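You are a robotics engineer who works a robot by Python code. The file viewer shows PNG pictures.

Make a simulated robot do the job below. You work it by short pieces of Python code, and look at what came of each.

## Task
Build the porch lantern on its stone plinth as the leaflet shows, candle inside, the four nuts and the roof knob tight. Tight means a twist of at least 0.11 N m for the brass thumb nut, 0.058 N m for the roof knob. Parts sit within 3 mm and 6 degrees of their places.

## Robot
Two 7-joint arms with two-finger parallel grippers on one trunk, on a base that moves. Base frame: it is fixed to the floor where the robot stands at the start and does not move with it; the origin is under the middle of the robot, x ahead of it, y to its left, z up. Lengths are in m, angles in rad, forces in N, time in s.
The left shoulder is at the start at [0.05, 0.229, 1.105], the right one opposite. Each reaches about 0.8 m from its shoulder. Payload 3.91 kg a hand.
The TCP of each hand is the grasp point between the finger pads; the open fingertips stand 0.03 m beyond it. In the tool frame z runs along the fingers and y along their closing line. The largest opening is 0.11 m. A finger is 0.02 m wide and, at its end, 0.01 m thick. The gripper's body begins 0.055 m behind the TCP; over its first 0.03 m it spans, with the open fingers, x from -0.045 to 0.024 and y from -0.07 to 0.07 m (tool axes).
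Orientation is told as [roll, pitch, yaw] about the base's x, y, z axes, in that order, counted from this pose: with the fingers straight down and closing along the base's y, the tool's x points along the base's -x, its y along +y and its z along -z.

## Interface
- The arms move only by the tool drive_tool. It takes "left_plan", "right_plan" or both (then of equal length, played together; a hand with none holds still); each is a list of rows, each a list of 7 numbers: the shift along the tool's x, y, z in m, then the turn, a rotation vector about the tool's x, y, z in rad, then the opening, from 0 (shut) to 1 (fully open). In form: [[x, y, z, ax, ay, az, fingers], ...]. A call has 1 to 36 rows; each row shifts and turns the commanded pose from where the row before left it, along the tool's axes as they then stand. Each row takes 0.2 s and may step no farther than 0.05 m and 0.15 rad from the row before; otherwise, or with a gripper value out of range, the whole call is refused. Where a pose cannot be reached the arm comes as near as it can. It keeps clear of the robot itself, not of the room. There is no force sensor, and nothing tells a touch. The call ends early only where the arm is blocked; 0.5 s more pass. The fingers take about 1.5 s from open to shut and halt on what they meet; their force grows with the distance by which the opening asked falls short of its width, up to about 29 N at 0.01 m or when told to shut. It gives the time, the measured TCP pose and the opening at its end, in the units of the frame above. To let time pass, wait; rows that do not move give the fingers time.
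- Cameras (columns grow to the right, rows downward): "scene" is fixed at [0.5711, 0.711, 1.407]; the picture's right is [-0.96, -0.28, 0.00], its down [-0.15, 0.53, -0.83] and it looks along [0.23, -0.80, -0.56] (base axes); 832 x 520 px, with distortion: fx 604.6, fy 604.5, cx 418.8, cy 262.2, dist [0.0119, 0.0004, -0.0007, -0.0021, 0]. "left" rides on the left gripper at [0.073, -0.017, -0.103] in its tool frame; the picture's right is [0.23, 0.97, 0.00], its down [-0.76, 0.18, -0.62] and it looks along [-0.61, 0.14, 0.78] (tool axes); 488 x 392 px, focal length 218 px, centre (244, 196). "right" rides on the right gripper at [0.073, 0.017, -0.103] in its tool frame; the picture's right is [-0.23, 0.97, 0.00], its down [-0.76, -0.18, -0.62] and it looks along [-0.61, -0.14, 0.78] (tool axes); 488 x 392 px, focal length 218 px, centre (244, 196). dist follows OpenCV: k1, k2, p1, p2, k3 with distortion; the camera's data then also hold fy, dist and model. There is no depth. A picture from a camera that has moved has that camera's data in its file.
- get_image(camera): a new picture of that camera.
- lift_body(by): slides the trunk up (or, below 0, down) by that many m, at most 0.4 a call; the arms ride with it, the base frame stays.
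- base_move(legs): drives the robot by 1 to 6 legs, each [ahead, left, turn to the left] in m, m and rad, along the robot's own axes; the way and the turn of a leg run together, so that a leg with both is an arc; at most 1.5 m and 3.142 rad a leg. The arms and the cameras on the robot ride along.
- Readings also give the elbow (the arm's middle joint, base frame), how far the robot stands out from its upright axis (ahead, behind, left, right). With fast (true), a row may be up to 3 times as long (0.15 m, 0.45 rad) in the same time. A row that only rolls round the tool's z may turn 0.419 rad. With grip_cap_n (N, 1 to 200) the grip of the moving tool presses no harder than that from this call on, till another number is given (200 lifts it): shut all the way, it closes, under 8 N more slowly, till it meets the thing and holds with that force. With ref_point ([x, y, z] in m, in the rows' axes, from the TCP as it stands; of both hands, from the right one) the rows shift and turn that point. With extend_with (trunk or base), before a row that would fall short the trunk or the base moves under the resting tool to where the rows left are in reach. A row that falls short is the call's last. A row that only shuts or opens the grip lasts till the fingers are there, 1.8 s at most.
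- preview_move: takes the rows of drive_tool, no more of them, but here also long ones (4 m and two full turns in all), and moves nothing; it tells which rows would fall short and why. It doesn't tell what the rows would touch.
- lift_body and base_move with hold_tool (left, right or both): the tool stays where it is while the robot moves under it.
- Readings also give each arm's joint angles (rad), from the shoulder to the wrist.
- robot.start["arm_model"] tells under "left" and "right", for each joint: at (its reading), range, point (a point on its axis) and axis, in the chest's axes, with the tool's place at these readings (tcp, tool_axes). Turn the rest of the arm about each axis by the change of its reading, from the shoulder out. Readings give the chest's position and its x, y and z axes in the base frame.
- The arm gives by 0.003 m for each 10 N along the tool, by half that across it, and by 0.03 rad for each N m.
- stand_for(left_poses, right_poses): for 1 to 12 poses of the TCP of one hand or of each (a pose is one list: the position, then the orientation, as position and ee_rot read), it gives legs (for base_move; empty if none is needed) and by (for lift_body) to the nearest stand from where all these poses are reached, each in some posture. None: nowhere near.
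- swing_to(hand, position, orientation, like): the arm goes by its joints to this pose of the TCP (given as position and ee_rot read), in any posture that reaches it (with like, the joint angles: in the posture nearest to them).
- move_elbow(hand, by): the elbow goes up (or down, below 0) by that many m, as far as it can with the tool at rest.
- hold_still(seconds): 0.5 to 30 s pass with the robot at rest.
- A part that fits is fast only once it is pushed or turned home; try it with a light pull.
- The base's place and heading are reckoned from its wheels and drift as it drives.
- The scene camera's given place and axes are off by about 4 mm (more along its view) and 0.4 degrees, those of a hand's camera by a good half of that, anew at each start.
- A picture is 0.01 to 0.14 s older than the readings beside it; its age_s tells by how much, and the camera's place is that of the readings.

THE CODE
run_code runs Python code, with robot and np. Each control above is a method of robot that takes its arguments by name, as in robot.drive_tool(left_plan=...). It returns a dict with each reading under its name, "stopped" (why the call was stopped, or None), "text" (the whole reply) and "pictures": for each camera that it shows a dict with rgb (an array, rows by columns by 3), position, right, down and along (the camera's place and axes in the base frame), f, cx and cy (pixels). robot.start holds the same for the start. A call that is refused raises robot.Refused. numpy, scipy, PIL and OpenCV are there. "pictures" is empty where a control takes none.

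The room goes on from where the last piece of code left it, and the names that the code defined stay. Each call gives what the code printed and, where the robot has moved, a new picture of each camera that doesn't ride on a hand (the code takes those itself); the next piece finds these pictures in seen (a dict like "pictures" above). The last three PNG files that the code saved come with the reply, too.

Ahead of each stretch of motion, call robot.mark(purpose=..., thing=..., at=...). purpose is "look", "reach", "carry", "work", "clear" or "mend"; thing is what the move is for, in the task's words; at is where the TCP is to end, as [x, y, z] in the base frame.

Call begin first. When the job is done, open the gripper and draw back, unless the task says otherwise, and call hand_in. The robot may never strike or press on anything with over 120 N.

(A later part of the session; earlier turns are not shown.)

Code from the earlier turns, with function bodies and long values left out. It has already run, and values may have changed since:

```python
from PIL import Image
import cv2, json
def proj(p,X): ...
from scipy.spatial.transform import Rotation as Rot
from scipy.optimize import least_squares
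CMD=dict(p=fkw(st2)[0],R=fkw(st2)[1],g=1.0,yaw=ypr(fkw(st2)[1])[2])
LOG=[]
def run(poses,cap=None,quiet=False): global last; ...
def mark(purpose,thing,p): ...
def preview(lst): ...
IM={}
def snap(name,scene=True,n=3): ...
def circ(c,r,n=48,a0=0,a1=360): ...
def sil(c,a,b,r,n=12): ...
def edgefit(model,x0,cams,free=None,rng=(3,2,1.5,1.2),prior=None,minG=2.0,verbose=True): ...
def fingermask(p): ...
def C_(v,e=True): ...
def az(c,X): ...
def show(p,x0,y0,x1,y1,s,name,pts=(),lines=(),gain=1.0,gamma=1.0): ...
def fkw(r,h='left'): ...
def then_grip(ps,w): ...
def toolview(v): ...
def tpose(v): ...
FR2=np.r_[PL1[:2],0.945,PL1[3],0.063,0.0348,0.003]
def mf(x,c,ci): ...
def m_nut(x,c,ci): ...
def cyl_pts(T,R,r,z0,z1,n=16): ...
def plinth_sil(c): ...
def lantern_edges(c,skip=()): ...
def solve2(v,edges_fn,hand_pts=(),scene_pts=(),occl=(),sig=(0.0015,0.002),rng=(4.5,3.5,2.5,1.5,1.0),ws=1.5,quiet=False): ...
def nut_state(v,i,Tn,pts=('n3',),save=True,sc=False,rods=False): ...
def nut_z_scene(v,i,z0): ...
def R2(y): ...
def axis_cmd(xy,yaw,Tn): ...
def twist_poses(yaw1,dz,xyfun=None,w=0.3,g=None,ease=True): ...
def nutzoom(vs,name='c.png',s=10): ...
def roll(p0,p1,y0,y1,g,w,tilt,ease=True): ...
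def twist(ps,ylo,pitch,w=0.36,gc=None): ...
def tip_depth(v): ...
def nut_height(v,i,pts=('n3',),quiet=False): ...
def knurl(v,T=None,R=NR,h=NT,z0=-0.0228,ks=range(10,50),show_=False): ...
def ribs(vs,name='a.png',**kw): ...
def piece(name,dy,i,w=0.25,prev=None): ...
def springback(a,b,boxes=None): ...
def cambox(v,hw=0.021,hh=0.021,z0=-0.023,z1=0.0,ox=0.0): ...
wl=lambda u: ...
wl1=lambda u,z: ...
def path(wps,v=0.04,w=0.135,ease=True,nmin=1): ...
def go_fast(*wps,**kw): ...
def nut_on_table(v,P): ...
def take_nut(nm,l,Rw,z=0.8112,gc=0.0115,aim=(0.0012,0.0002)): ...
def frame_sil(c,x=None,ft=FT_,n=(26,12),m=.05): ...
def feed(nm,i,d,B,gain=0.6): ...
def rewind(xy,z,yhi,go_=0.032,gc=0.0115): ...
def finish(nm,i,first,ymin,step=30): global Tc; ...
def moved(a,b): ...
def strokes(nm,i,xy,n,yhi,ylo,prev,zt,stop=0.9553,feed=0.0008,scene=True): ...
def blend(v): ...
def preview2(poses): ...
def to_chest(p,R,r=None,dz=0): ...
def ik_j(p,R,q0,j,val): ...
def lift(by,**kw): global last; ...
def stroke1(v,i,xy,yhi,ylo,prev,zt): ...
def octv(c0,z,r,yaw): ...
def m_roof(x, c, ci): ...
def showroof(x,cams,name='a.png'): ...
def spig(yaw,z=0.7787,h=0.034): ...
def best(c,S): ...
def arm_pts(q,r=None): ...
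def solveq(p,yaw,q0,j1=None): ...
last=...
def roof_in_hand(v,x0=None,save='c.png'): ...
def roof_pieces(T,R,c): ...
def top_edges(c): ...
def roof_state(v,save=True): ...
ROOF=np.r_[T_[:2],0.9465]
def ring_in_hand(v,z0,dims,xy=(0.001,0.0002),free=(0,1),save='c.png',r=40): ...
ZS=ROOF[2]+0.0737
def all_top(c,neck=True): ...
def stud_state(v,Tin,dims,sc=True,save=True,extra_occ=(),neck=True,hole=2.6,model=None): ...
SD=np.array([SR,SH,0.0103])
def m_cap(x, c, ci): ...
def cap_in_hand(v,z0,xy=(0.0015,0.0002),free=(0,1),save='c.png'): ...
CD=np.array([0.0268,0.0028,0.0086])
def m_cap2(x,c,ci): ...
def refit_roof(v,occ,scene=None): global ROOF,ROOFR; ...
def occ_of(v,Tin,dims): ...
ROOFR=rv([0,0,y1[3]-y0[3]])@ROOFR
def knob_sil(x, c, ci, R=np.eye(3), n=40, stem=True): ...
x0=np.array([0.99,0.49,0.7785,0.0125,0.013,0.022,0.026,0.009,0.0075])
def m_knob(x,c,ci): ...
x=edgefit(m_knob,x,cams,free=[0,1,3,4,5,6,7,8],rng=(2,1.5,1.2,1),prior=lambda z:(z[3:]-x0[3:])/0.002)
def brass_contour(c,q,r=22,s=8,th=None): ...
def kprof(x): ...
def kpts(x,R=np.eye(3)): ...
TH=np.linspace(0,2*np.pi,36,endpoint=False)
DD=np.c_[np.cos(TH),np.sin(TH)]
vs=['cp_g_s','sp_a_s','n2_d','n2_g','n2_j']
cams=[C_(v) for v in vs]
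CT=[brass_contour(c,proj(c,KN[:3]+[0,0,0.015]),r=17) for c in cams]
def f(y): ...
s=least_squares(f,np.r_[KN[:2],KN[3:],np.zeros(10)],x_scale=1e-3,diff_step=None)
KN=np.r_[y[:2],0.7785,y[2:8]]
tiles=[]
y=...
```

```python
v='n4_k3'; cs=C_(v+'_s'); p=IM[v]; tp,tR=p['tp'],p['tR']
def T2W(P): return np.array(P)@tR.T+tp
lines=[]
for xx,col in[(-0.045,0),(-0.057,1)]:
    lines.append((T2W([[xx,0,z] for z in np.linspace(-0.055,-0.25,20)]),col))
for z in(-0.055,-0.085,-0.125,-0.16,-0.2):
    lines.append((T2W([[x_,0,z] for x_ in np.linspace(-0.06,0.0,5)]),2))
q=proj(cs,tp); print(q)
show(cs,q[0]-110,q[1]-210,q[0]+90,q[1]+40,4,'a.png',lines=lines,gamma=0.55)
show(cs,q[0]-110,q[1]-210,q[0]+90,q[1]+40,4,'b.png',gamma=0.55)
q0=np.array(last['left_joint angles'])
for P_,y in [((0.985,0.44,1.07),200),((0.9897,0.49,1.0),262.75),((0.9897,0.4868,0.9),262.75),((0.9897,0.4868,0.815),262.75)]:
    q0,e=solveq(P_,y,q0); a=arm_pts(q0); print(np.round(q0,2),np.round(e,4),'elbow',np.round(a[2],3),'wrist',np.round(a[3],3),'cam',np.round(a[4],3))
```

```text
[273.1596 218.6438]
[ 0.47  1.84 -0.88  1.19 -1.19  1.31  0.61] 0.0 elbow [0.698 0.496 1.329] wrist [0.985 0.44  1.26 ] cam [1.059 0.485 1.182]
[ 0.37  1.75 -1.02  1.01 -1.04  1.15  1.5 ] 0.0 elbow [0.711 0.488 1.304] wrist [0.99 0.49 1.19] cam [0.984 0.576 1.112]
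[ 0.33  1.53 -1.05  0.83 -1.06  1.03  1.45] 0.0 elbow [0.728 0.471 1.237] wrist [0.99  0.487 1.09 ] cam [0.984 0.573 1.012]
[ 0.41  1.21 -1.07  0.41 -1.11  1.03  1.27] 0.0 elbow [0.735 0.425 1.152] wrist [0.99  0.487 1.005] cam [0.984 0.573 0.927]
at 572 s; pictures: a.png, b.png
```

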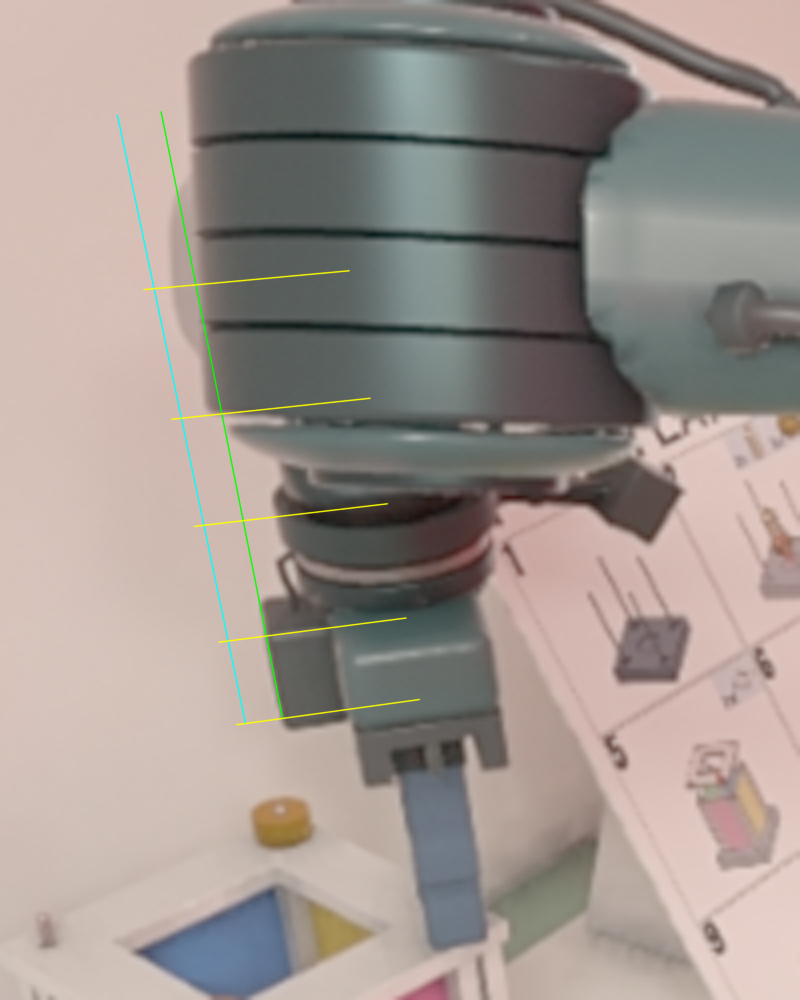

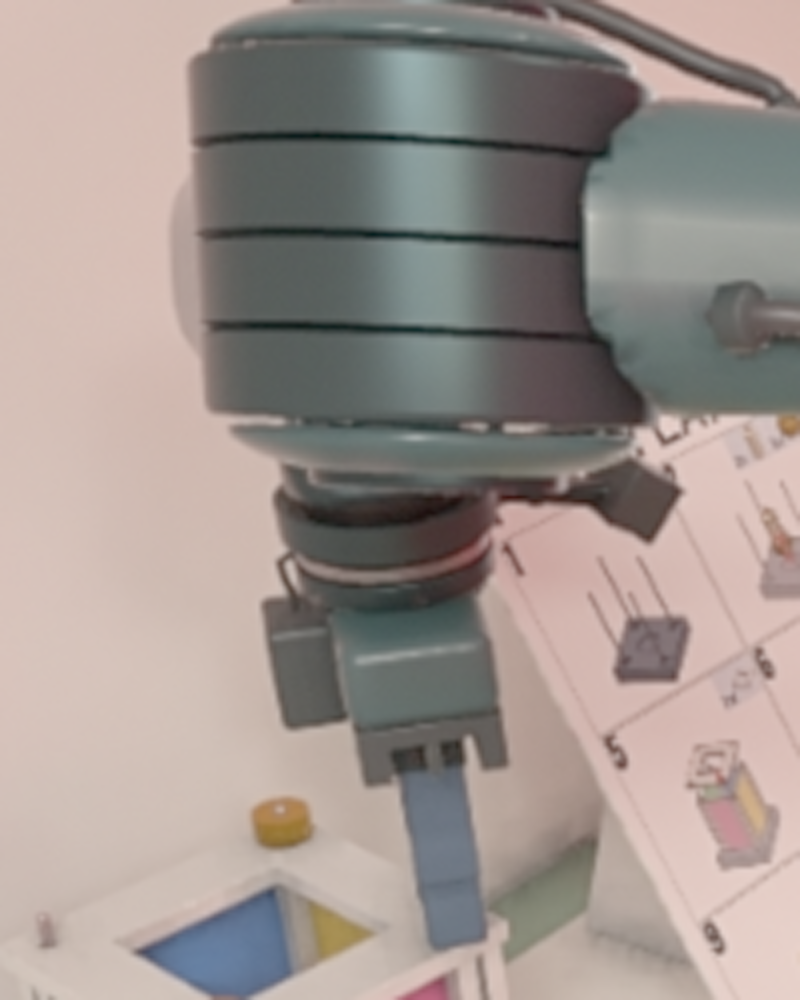

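```python
am=robot.start['arm_model']['left']
J=am['joints'] if isinstance(am,dict) and 'joints' in am else am
try: print([j['range'] for j in J])
except Exception as e: print(am)
for dz in(0,0.02,0.033,0.05):
    q0=np.array(last['left_joint angles']); out=[]
    for P_,y in [((0.9897,0.49,1.0),262.75),((0.9897,0.4868,0.9),262.75),((0.9897,0.4868,0.815),262.75),((0.9897,0.4868,0.9),262.75),((0.9897,0.48,1.06),262.75),((0.9753,0.368,1.07),262.75),((0.9753,0.368,1.05),262.75)]:
        q0,e=solveq(np.array(P_)+[0,0,dz],y,q0); out.append(np.round(q0,2))
    print(dz,out[2],out[5],out[6])
print([ (round(l['r']['clock']),round(0.78-l['r']['trunk travel left (down, up)'][0],3),np.round(l['cmd']['p'],3).tolist()) for l in LOG[-40:]])
```

```text
{'at': [1.88199, 0.51086, -1.58825, 1.42436, -1.32052, 1.74184, -2.20819], 'range': [[-1.15192, 2.96706], [-0.40143, 2.56563], [-2.56563, 2.56563], [0.03491, 2.51327], [-2.86234, 2.86234], [-2.00713, 2.00713], [-3.00197, 3.00197]], 'point': [[0.05, 0.1646, 0.0], [0.05, 0.229, 0.0], [0.1272, 0.2745, 0.0248], [0.3168, 0.3631, 0.0854], [0.3882, 0.2994, 0.1067], [0.508, 0.1379, 0.1415], [0.508, 0.1379, 0.0865]], 'axis': [[0.0, -1.0, 0.0], [-0.3062, 0.0, 0.952], [-0.8304, -0.489, -0.2671], [0.298, 0.0152, -0.9544], [-0.5869, 0.7915, -0.1706], [0.8032, 0.5957, 0.0007], [-0.0008, -0.0001, 1.0]], 'slides': [False, False, False, False, False, False, False], 'tcp': [0.5081, 0.1379, -0.0485], 'tool_axes': [[-1.0, -0.0007, -0.0008], [-0.0007, 1.0, 0.0001], [0.0008, 0.0001, -1.0]]}
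0 [ 0.4   1.21 -1.02  0.41 -1.15  1.03  1.28] [ 0.29  1.83 -0.64  1.35 -1.24  1.31  1.92] [ 0.28  1.8  -0.66  1.35 -1.25  1.27  1.92]
0.02 [ 0.33  1.3  -0.98  0.57 -1.14  1.02  1.35] [ 0.19  1.9  -0.58  1.35 -1.16  1.3   1.89] [ 0.18  1.87 -0.6   1.35 -1.17  1.26  1.9 ]
0.033 [ 0.3   1.35 -0.96  0.64 -1.14  1.02  1.38] [ 0.15  1.94 -0.56  1.34 -1.1   1.29  1.88] [ 0.14  1.92 -0.58  1.35 -1.12  1.25  1.88]
0.05 [ 0.3   1.42 -1.    0.71 -1.1   1.02  1.41] [ 0.14  1.97 -0.54  1.34 -1.08  1.32  1.87] [ 0.13  1.95 -0.57  1.34 -1.09  1.28  1.87]
[(468, 1.274, [0.581, 0.306, 0.808]), (474, 1.274, [1.031, 0.409, 1.0]), (475, 1.274, [1.029, 0.41, 0.99]), (475, 1.274, [1.03, 0.41, 0.99]), (480, 1.263, [1.03, 0.411, 0.978]), (488, 1.263, [1.03, 0.411, 0.976]), (495, 1.263, [1.03, 0.411, 0.977]), (502, 1.263, [1.03, 0.411, 0.976]), (510, 1.263, [1.03, 0.411, 0.974]), (514, 1.263, [1.03, 0.411, 0.975]), (516, 1.263, [1.03, 0.411, 0.974]), (517, 1.263, [1.03, 0.411, 0.974]), (518, 1.263, [1.03, 0.411, 0.974]), (518, 1.263, [1.03, 0.411, 0.974]), (521, 1.263, [0.875, 0.375, 1.04]), (522, 1.263, [0.81, 0.356, 1.0]), (527, 1.263, [0.669, 0.186, 0.851]), (528, 1.263, [0.669, 0.186, 0.851]), (532, 1.263, [0.975, 0.367, 1.04]), (534, 1.263, [0.974, 0.368, 1.019]), (535, 1.263, [0.975, 0.368, 1.014]), (537, 1.263, [0.975, 0.368, 1.009]), (537, 1.263, [0.975, 0.368, 1.007]), (538, 1.263, [0.975, 0.368, 1.01]), (540, 1.263, [0.93, 0.39, 1.065]), (543, 1.263, [0.687, 0.46, 0.845]), (545, 1.263, [0.687, 0.461, 0.811]), (549, 1.263, [0.975, 0.367, 1.07]), (551, 1.263, [0.974, 0.368, 1.057]), (552, 1.263, [0.975, 0.367, 1.049]), (554, 1.263, [0.975, 0.367, 1.023]), (555, 1.263, [0.975, 0.367, 1.022]), (559, 1.263, [0.808, 0.094, 0.84]), (561, 1.263, [0.807, 0.094, 0.81]), (562, 1.263, [0.807, 0.094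, 0.81]), (563, 1.263, [0.807, 0.097, 0.832]), (567, 1.263, [0.975, 0.367, 1.064]), (568, 1.263, [0.975, 0.366, 1.053]), (570, 1.263, [0.976, 0.367, 1.047]), (572, 1.263, [0.976, 0.367, 1.031])]
at 572 s; pictures: none, as the robot has not moved
```

```python
p=CMD['p'].copy()
mark('clear','silver cap',[p[0],p[1]+0.002,1.068])
ps=[(p+[0,0,0.0015],CMD['R'],0.068/0.11,CMD['yaw'])]
ps=[(p.copy(),CMD['R'],0.068/0.11,CMD['yaw'])]
sv=dict(CMD); CMD.update(g=0.068/0.11)
ps+=path([dict(p=[p[0],p[1]+0.002,1.068])],v=0.02)
CMD.update(sv)
run(ps); snap('cp_h')
Image.fromarray(cv2.resize(np.clip(IM['cp_h']['rgb'],0,255).astype(np.uint8),None,fx=2,fy=2,interpolation=cv2.INTER_CUBIC)).save('a.png')
cs=C_('cp_h_s'); q=proj(cs,[0.9753,0.3681,1.0]); show(cs,q[0]-40,q[1]-35,q[0]+40,q[1]+45,11,'b.png',gamma=0.7)
moved('cp_g_s','cp_h_s')
```

```text
t572.9 cmd [0.9759 0.3689 1.068 ] yaw 127.0 | fk-cmd mm [ 1.  -0.9  0.1] rot [ 0.   -0.23 -0.15] | read-cmd [ 1.8  0.3 -0.6] | grip 0.0678 zc 1.263 q [ 0.54  1.76 -0.77  1.35 -1.36  1.39 -0.43]
cp_g_s cp_h_s (0.01,0.03) (0.01,0.01) (0.00,0.02) (-0.01,0.00) (0.01,0.01)
at 573 s; pictures: scene, a.png, b.png
```

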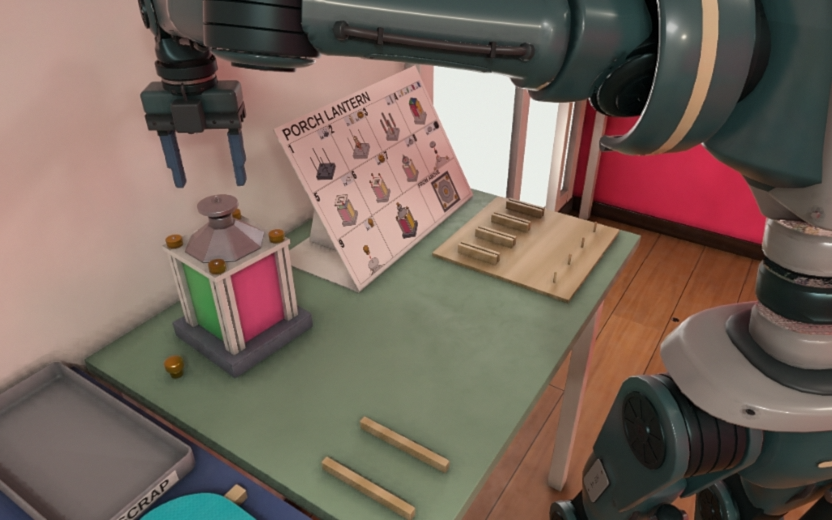

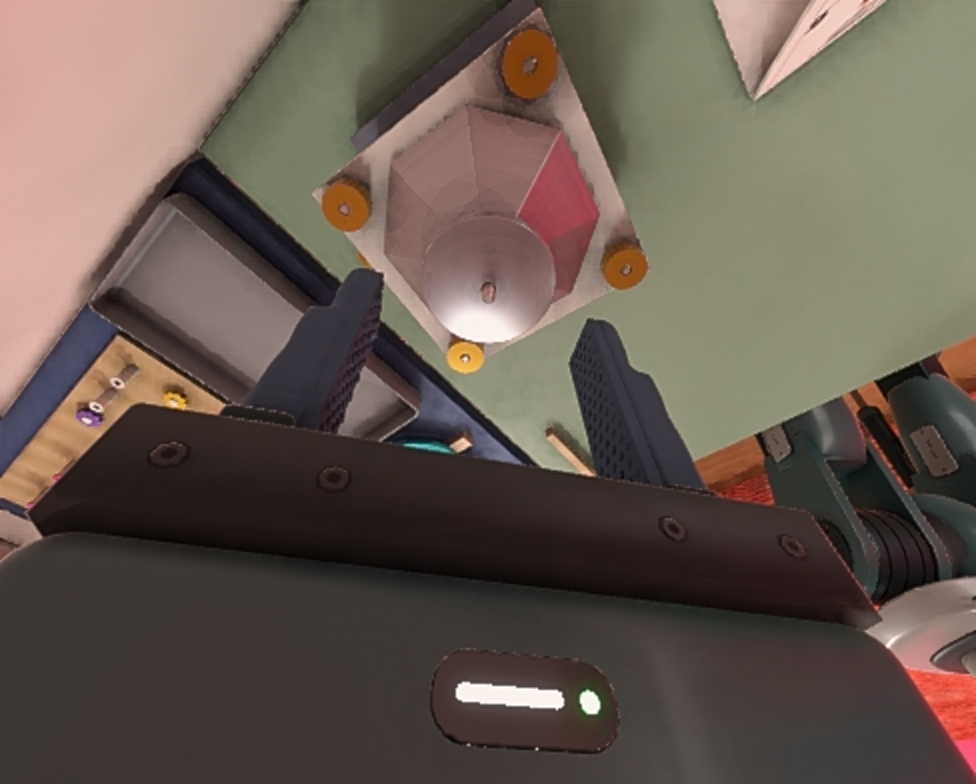

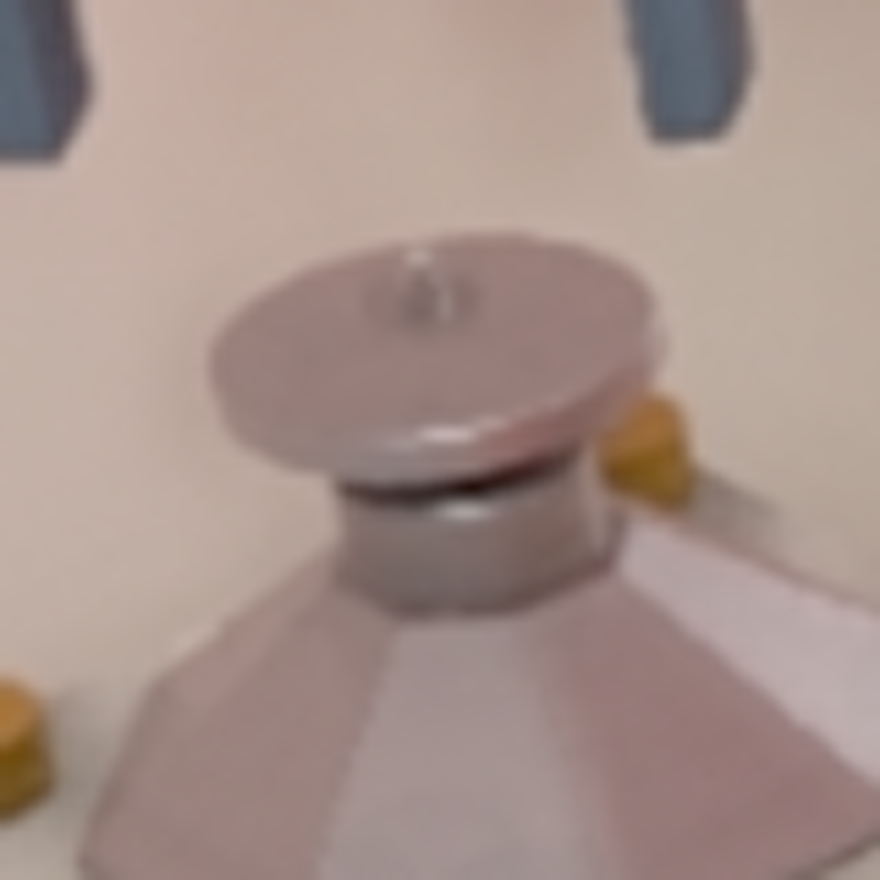

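```python
print(ROOF,CD,SD)
v='cp_h'
occ=[cyl_pts(np.r_[ROOF[:2],1.011],np.eye(3),0.029,0.001,-0.012)]
y=refit_roof(v,occ)
c=C_(v); cs=C_(v+'_s')
stud=lambda c,xy,z0=1.011:sil(c,np.r_[xy,z0],np.r_[xy,ZS-0.001],0.0025,6)+[circ(np.r_[xy,ZS],0.0015,16)]
q=proj(c,np.r_[ROOF[:2],1.011]); show(c,q[0]-40,q[1]-40,q[0]+40,q[1]+40,11,'a.png',gamma=0.8,lines=stud(c,ROOF[:2])+[circ(np.r_[ROOF[:2],1.006],0.027)])
q=proj(cs,np.r_[ROOF[:2],1.011]); show(cs,q[0]-25,q[1]-20,q[0]+25,q[1]+30,18,'b.png',gamma=0.8,lines=stud(cs,ROOF[:2])+[circ(np.r_[ROOF[:2],1.006],0.027),circ(np.r_[ROOF[:2],1.002],0.027)])
print(np.round((tpose(v)[0]-IM[v]['cmd']['p'])*1000,1))
```

```text
[0.9753 0.3682 0.9465] [0.0268 0.0028 0.0086] [0.0108 0.0029 0.0103]
cp_h roof moved [-0.    0.15] -0.29
[1.3 0.1 0.6]
at 573 s; pictures: a.png, b.png
```

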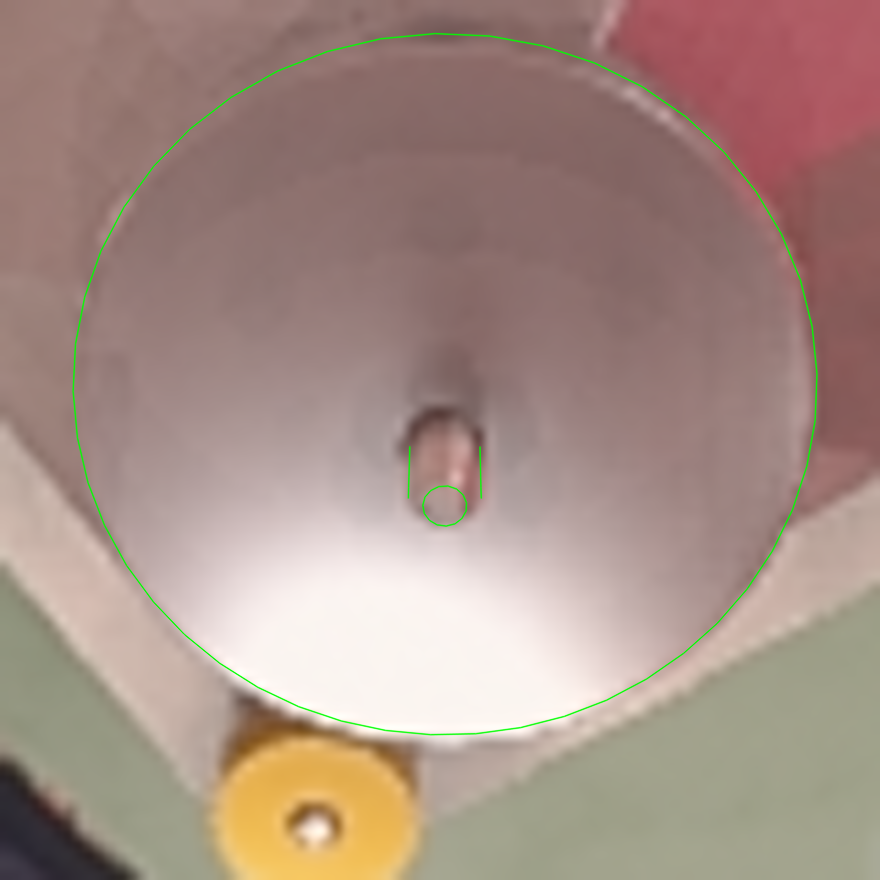

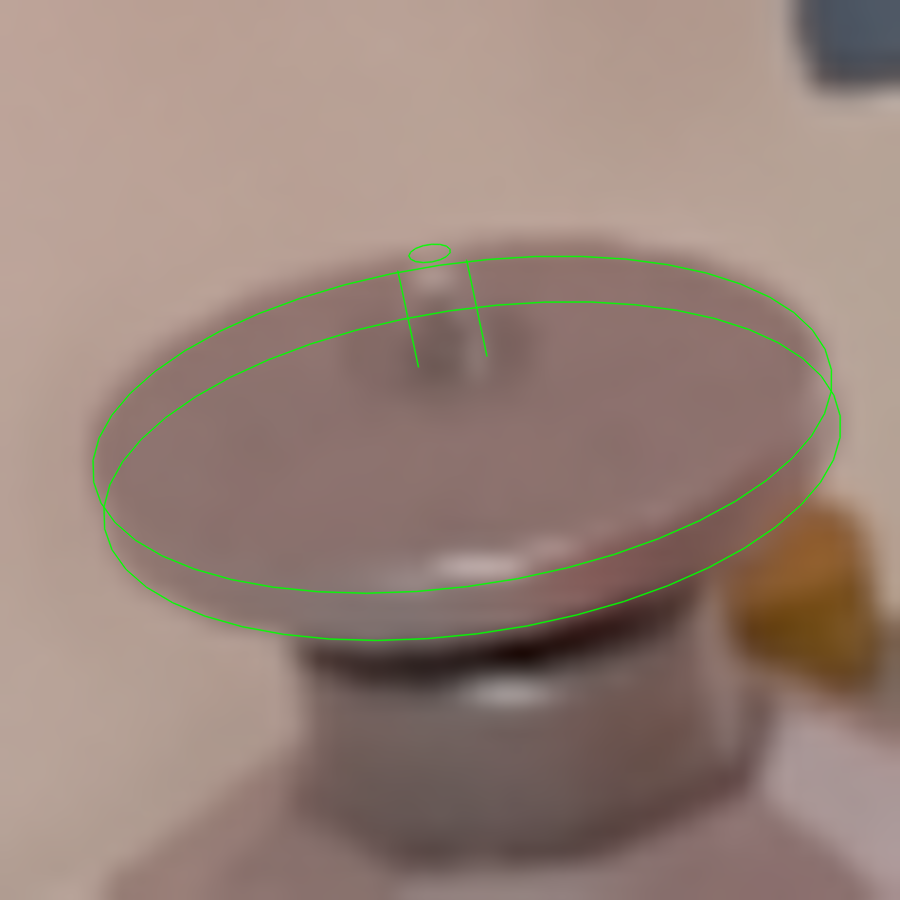

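```python
ROOFR_keep=ROOFR
mark('reach','roof knob',[0.9897,0.4868,0.817])
YK=262.75
ps=path([dict(p=[0.984,0.45,1.066],yaw=195,g=0.055),dict(p=[0.9905,0.499,1.015],yaw=YK-6,g=0.046),dict(p=[0.9905,0.497,0.96],yaw=YK),dict(p=[0.990,0.494,0.905],v=0.03)],v=0.035,w=0.14)
print(len(ps)); 
for k in ps[::2]: print(np.round(k[0],3),round(k[3]))
run(ps); snap('kn_a')
Image.fromarray(cv2.resize(np.clip(IM['kn_a']['rgb'],0,255).astype(np.uint8),None,fx=2,fy=2,interpolation=cv2.INTER_CUBIC)).save('a.png')
```

```text
22
[0.976 0.375 1.068] 131
[0.978 0.395 1.068] 146
[0.98  0.413 1.067] 161
[0.982 0.431 1.067] 176
[0.984 0.446 1.066] 191
[0.985 0.461 1.064] 207
[0.987 0.477 1.056] 223
[0.989 0.49  1.043] 240
[0.99  0.498 1.024] 253
[0.99  0.498 0.977] 262
[0.99  0.495 0.917] 263
t577.7 cmd [0.99  0.494 0.905] yaw 262.8 | fk-cmd mm [0.  0.3 1. ] rot [-0.36 -0.   -0.08] | read-cmd [0.4 1.2 0.7] | grip 0.0459 zc 1.263 q [ 0.35  1.54 -1.09  0.82 -1.03  1.04  1.42]
at 578 s; pictures: scene, a.png
```

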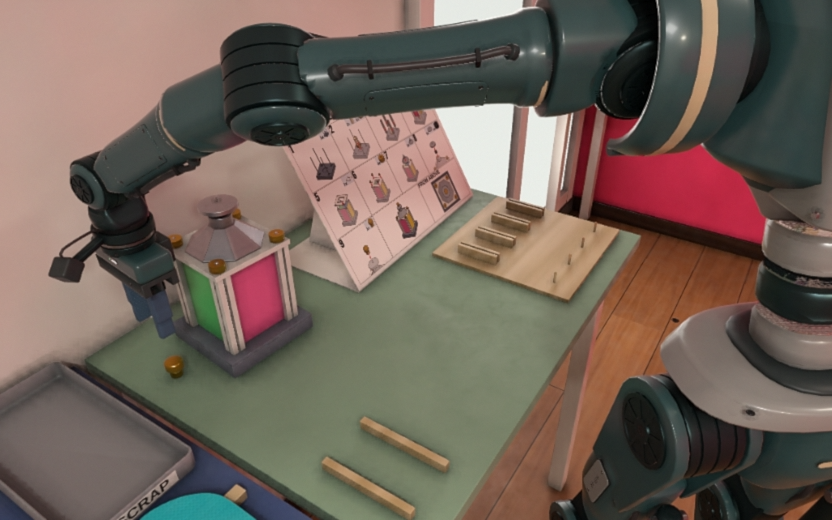

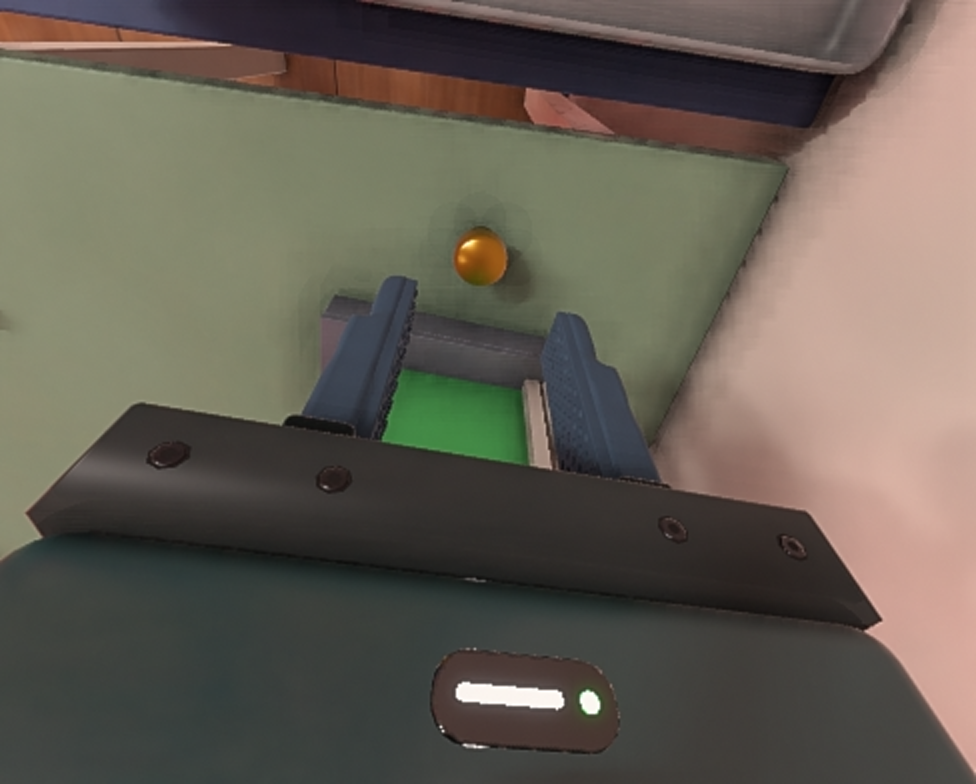

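```python
def knob_fit(v,x,tool=False,free=(0,1),r=None,save='c.png',gamma=0.7):
    c=toolview(v) if tool else C_(v)
    q=proj(c,x[:3]+[0,0,0.016]); r=r or int(c['f']*0.022/np.linalg.norm(x[:3]-c['position']))+3
    k=brass_contour(c,q,r=r); free=list(free)
    def f(y):
        z=x.copy(); z[free]=y; return (proj(c,kpts(z))@DD.T).max(0)-(k@DD.T).max(0)
    s=least_squares(f,x[free],x_scale=1e-3); z=x.copy(); z[free]=s.x
    print(v,np.round(z,4),'rms %.2f mean %.2f'%(np.std(s.fun),np.mean(s.fun)))
    if save: show(c,int(q[0])-r,int(q[1])-r,int(q[0])+r,int(q[1])+r,400//r,save,gamma=gamma,lines=[circ(z[:3]+[0,0,h],rr) for rr,h in kprof(z)])
    return z
blend('kn_a'); za=knob_fit('kn_a',KN,save=None); za=knob_fit('kn_a',KN,free=(0,1,3),save='b.png')
lift(-0.045); snap('kn_b'); blend('kn_b'); zb=knob_fit('kn_b',KN,save=None); zb=knob_fit('kn_b',KN,free=(0,1,3))
Image.fromarray(cv2.resize(np.clip(IM['kn_b']['rgb'],0,255).astype(np.uint8),None,fx=2,fy=2,interpolation=cv2.INTER_CUBIC)).save('a.png')
```

```text
kn_a [0.9884 0.4876 0.7785 0.0132 0.0183 0.0229 0.0262 0.0109 0.0088] rms 0.32 mean -0.13
kn_a [0.9884 0.4877 0.7785 0.0134 0.0183 0.0229 0.0262 0.0109 0.0088] rms 0.31 mean 0.01
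t578.9 cmd [0.99  0.494 0.86 ] yaw 262.8 | fk-cmd mm [1.5 0.2 1.1] rot [-0.32 -0.11  0.07] | read-cmd [-1.6  1.3  0.9] | grip 0.0459 zc 1.218 q [ 0.46  1.55 -1.2   0.83 -1.02  1.03  1.42]
kn_b [0.9895 0.4878 0.7785 0.0132 0.0183 0.0229 0.0262 0.0109 0.0088] rms 0.26 mean -0.05
kn_b [0.9895 0.4879 0.7785 0.0132 0.0183 0.0229 0.0262 0.0109 0.0088] rms 0.26 mean 0.01
at 579 s; pictures: scene, b.png, c.png, a.png
```

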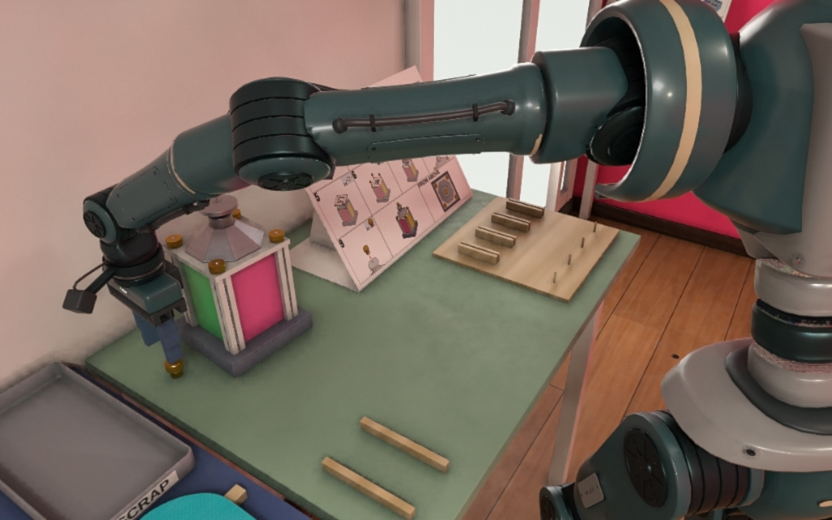

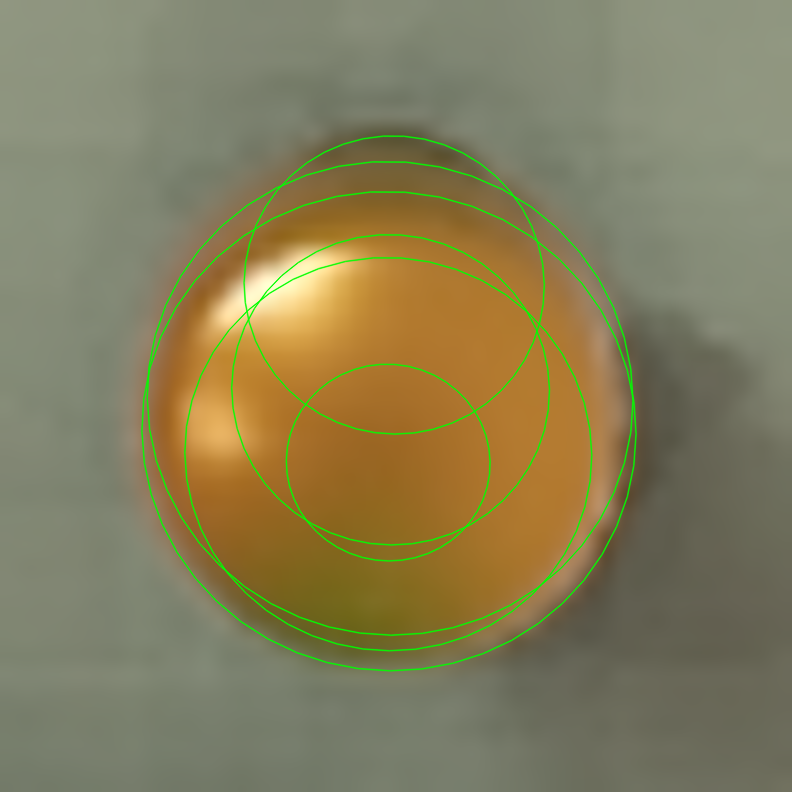

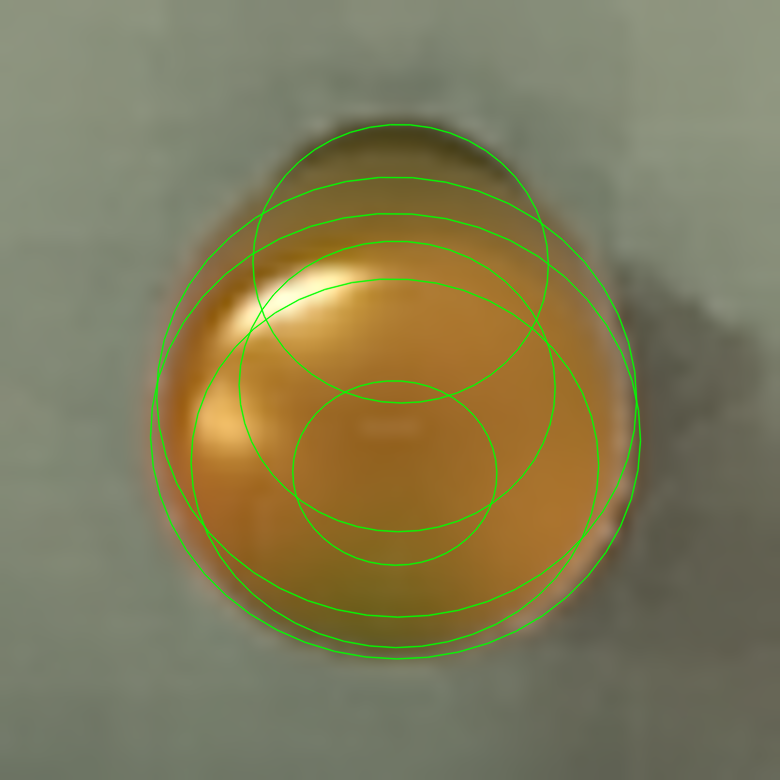

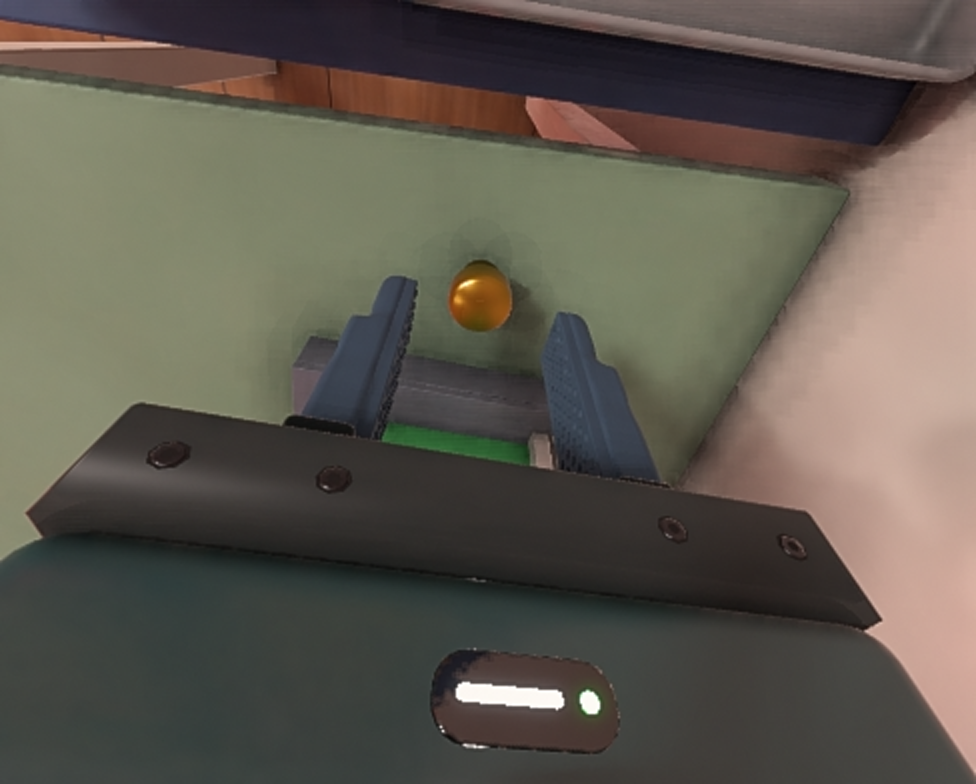

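```python
tp,Rw=tpose('kn_b'); ax=tp+Rw@[0.0012,0.0002,-0.022]
d=zb[:2]-ax[:2]; print(np.round(d*1000,1),np.round(tp,4),np.round(axis_cmd(zb[:2],YK,(0.0012,0.0002)),4))
xy=0.5*(CMD['p'][:2]+d)+0.5*axis_cmd(zb[:2],YK,(0.0012,0.0002))
zg=0.8160
mark('reach','roof knob',[xy[0],xy[1],zg])
ps=path([dict(p=[xy[0],xy[1]+0.0003,0.833],g=0.042),dict(p=[xy[0],xy[1],zg],g=0.038,v=0.012)],v=0.02)
run(then_grip(ps,0.0185)); snap('kn_c')
Image.fromarray(cv2.resize(np.clip(IM['kn_c']['rgb'],0,255).astype(np.uint8)[60:260,140:340],None,fx=4,fy=4,interpolation=cv2.INTER_CUBIC)).save('a.png')
moved('cp_h_s','kn_c_s')
```

```text
[-0.4 -7.2] [0.9898 0.4964 0.8611] [0.9904 0.4866]
t580.5 cmd [0.99   0.4867 0.816 ] yaw 262.8 | fk-cmd mm [1.8 0.1 0.9] rot [-0.02  0.31 -0.06] | read-cmd [-0.1  0.8  2.2] | grip 0.0246 zc 1.218 q [ 0.45  1.42 -1.2   0.7  -1.03  1.01  1.39]
cp_h_s kn_c_s (-8.14,0.61) (0.13,0.05) (-0.02,-0.02) (0.01,0.12) (8.58,-1.18)
at 581 s; pictures: scene, a.png
```

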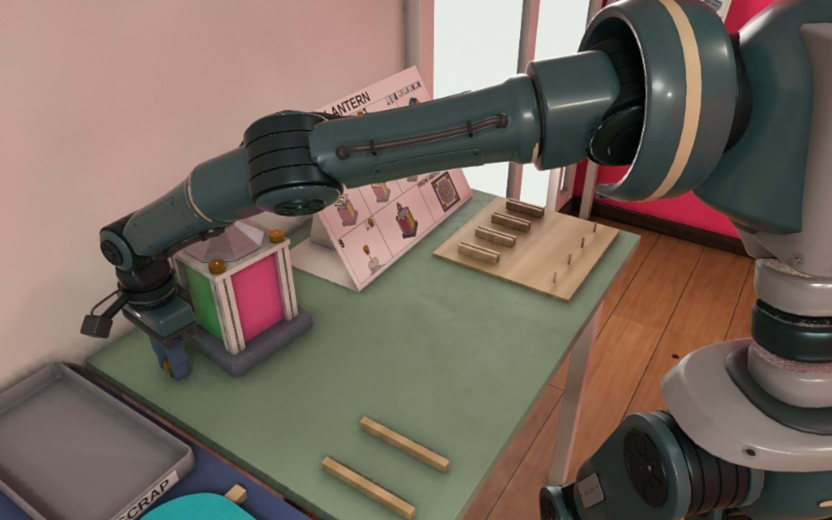

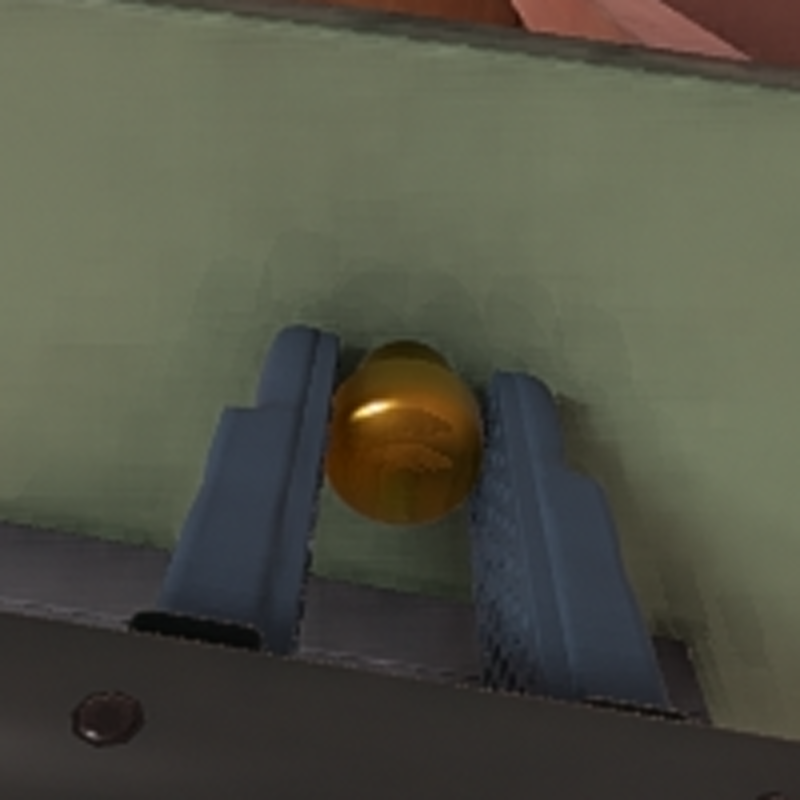

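```python
def knob_edges(x,c,ci):
    # head silhouette + stem foot, by support points
    R=Rot.from_rotvec([0,x[9],0]).as_matrix() if len(x)>9 else np.eye(3)
    B=np.array(x[:3]); Rh,z0,z1,zt,Rt,Rs=x[3:9]
    a=az(c,B)
    return [circ([0,0,z0],Rh,14,a-55,a+55)@R.T+B, circ([0,0,z1],Rh,16,a+180-75,a+180+75)@R.T+B, circ([0,0,0],Rs,12,a-55,a+55)@R.T+B]
c=toolview('kn_c'); c['mask']=fingermask(IM['kn_c'])
zb0=0.7785-fkw(last)[0][2]
x=np.r_[0.0012,0.0002,zb0,KN[3:]]
z=knob_fit('kn_c',x,tool=True,save=None); z=knob_fit('kn_c',x,tool=True,free=(0,1,3,8),save='b.png',gamma=0.5)
q=proj(c,z[:3]+[0,0,0.016]); show(c,int(q[0])-32,int(q[1])-32,int(q[0])+32,int(q[1])+32,13,'c.png',gamma=0.5)
preview([(0.990,0.492,0.90,YK),(0.990,0.492,1.0,YK+5),(0.982,0.43,1.07,295),(0.9753,0.368,1.068,312),(0.9753,0.368,1.05,312),(0.9753,0.368,1.05,160),(0.9753,0.368,1.05,-3)])
```

```text
kn_c [ 0.0015 -0.0001 -0.0384  0.0132  0.0183  0.0229  0.0262  0.0109  0.0088] rms 0.58 mean 0.12
kn_c [ 0.0017 -0.0001 -0.0384  0.0129  0.0183  0.0229  0.0262  0.0109  0.0091] rms 0.53 mean -0.01
every row is in reach
at 581 s; pictures: scene, b.png, c.png
```

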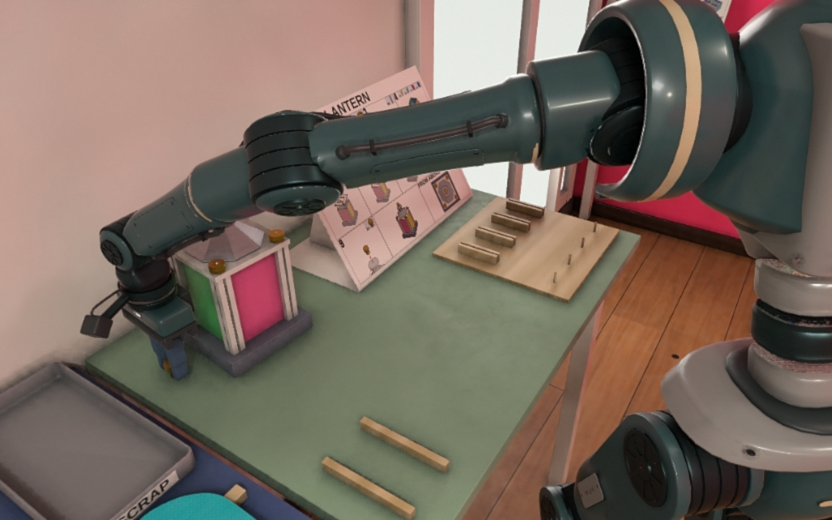

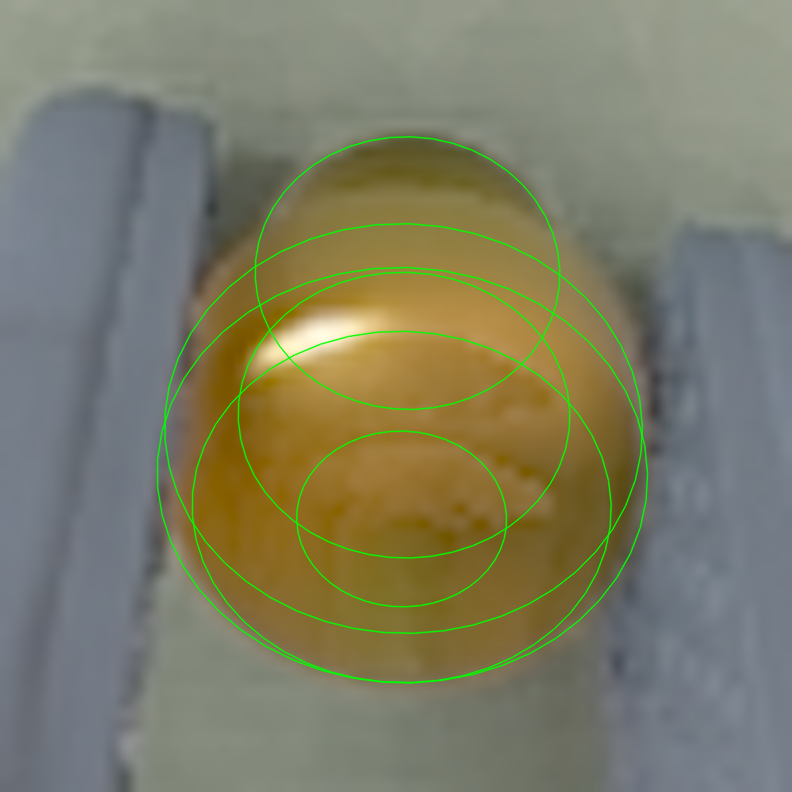

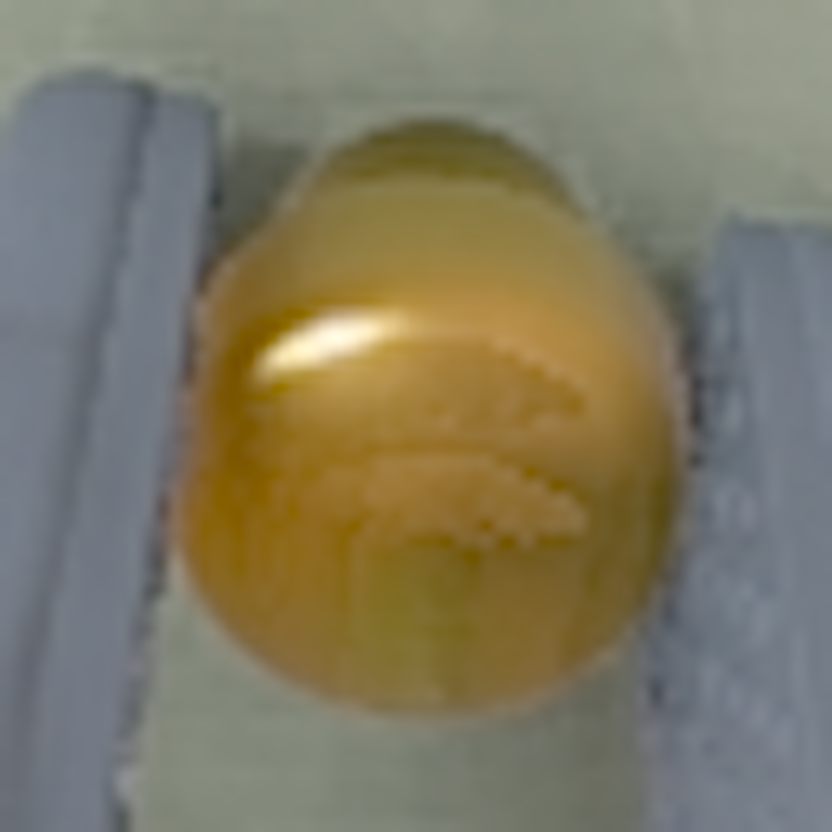

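```python
Tk=np.array([0.0014,0.0,-0.0384])
Y0=300.0
xy=axis_cmd(ROOF,Y0,Tk)+[-0.0006,0.0003]
mark('carry','roof knob',[xy[0],xy[1],1.056])
ps=path([dict(p=[0.990,0.490,0.85],v=0.025),dict(p=[0.990,0.493,0.93]),dict(p=[0.989,0.488,1.005],yaw=YK+3),dict(p=[0.984,0.445,1.066],yaw=283),dict(p=[xy[0]+0.001,xy[1]+0.008,1.073],yaw=Y0-1,v=0.03),dict(p=[xy[0],xy[1],1.0665],yaw=Y0,v=0.012)],v=0.04)
for k in ps: print(np.round(k[0],3),round(k[3]))
run(ps); snap('kn_d')
Image.fromarray(cv2.resize(np.clip(IM['kn_d']['rgb'],0,255).astype(np.uint8)[20:260,120:360],None,fx=4,fy=4,interpolation=cv2.INTER_CUBIC)).save('a.png')
moved('cp_h_s','kn_d_s')
cs=C_('kn_d_s'); q=proj(cs,[0.9753,0.3681,1.025]); show(cs,q[0]-35,q[1]-35,q[0]+35,q[1]+35,12,'b.png',gamma=0.7)
```

```text
[0.99  0.488 0.826] 263
[0.99 0.49 0.85] 263
[0.99  0.492 0.883] 263
[0.99  0.493 0.922] 263
[0.99  0.492 0.958] 263
[0.989 0.489 0.994] 265
[0.988 0.482 1.025] 269
[0.986 0.463 1.053] 276
[0.984 0.442 1.067] 284
[0.981 0.412 1.071] 291
[0.978 0.384 1.073] 298
[0.976 0.37  1.071] 300
[0.976 0.367 1.066] 300
t583.6 cmd [0.9756 0.3675 1.0665] yaw 300.0 | fk-cmd mm [ 0.6 -0.2  2.5] rot [-0.23 -0.06 -0.15] | read-cmd [0.4 0.1 3.6] | grip 0.0246 zc 1.218 q [ 0.27  1.89 -0.56  1.34 -1.2   1.39  2.56]
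cp_h_s kn_d_s (-0.01,-0.02) (-0.01,0.02) (-0.01,-0.00) (0.00,0.02) (0.01,-0.01)
at 584 s; pictures: scene, a.png, b.png
```

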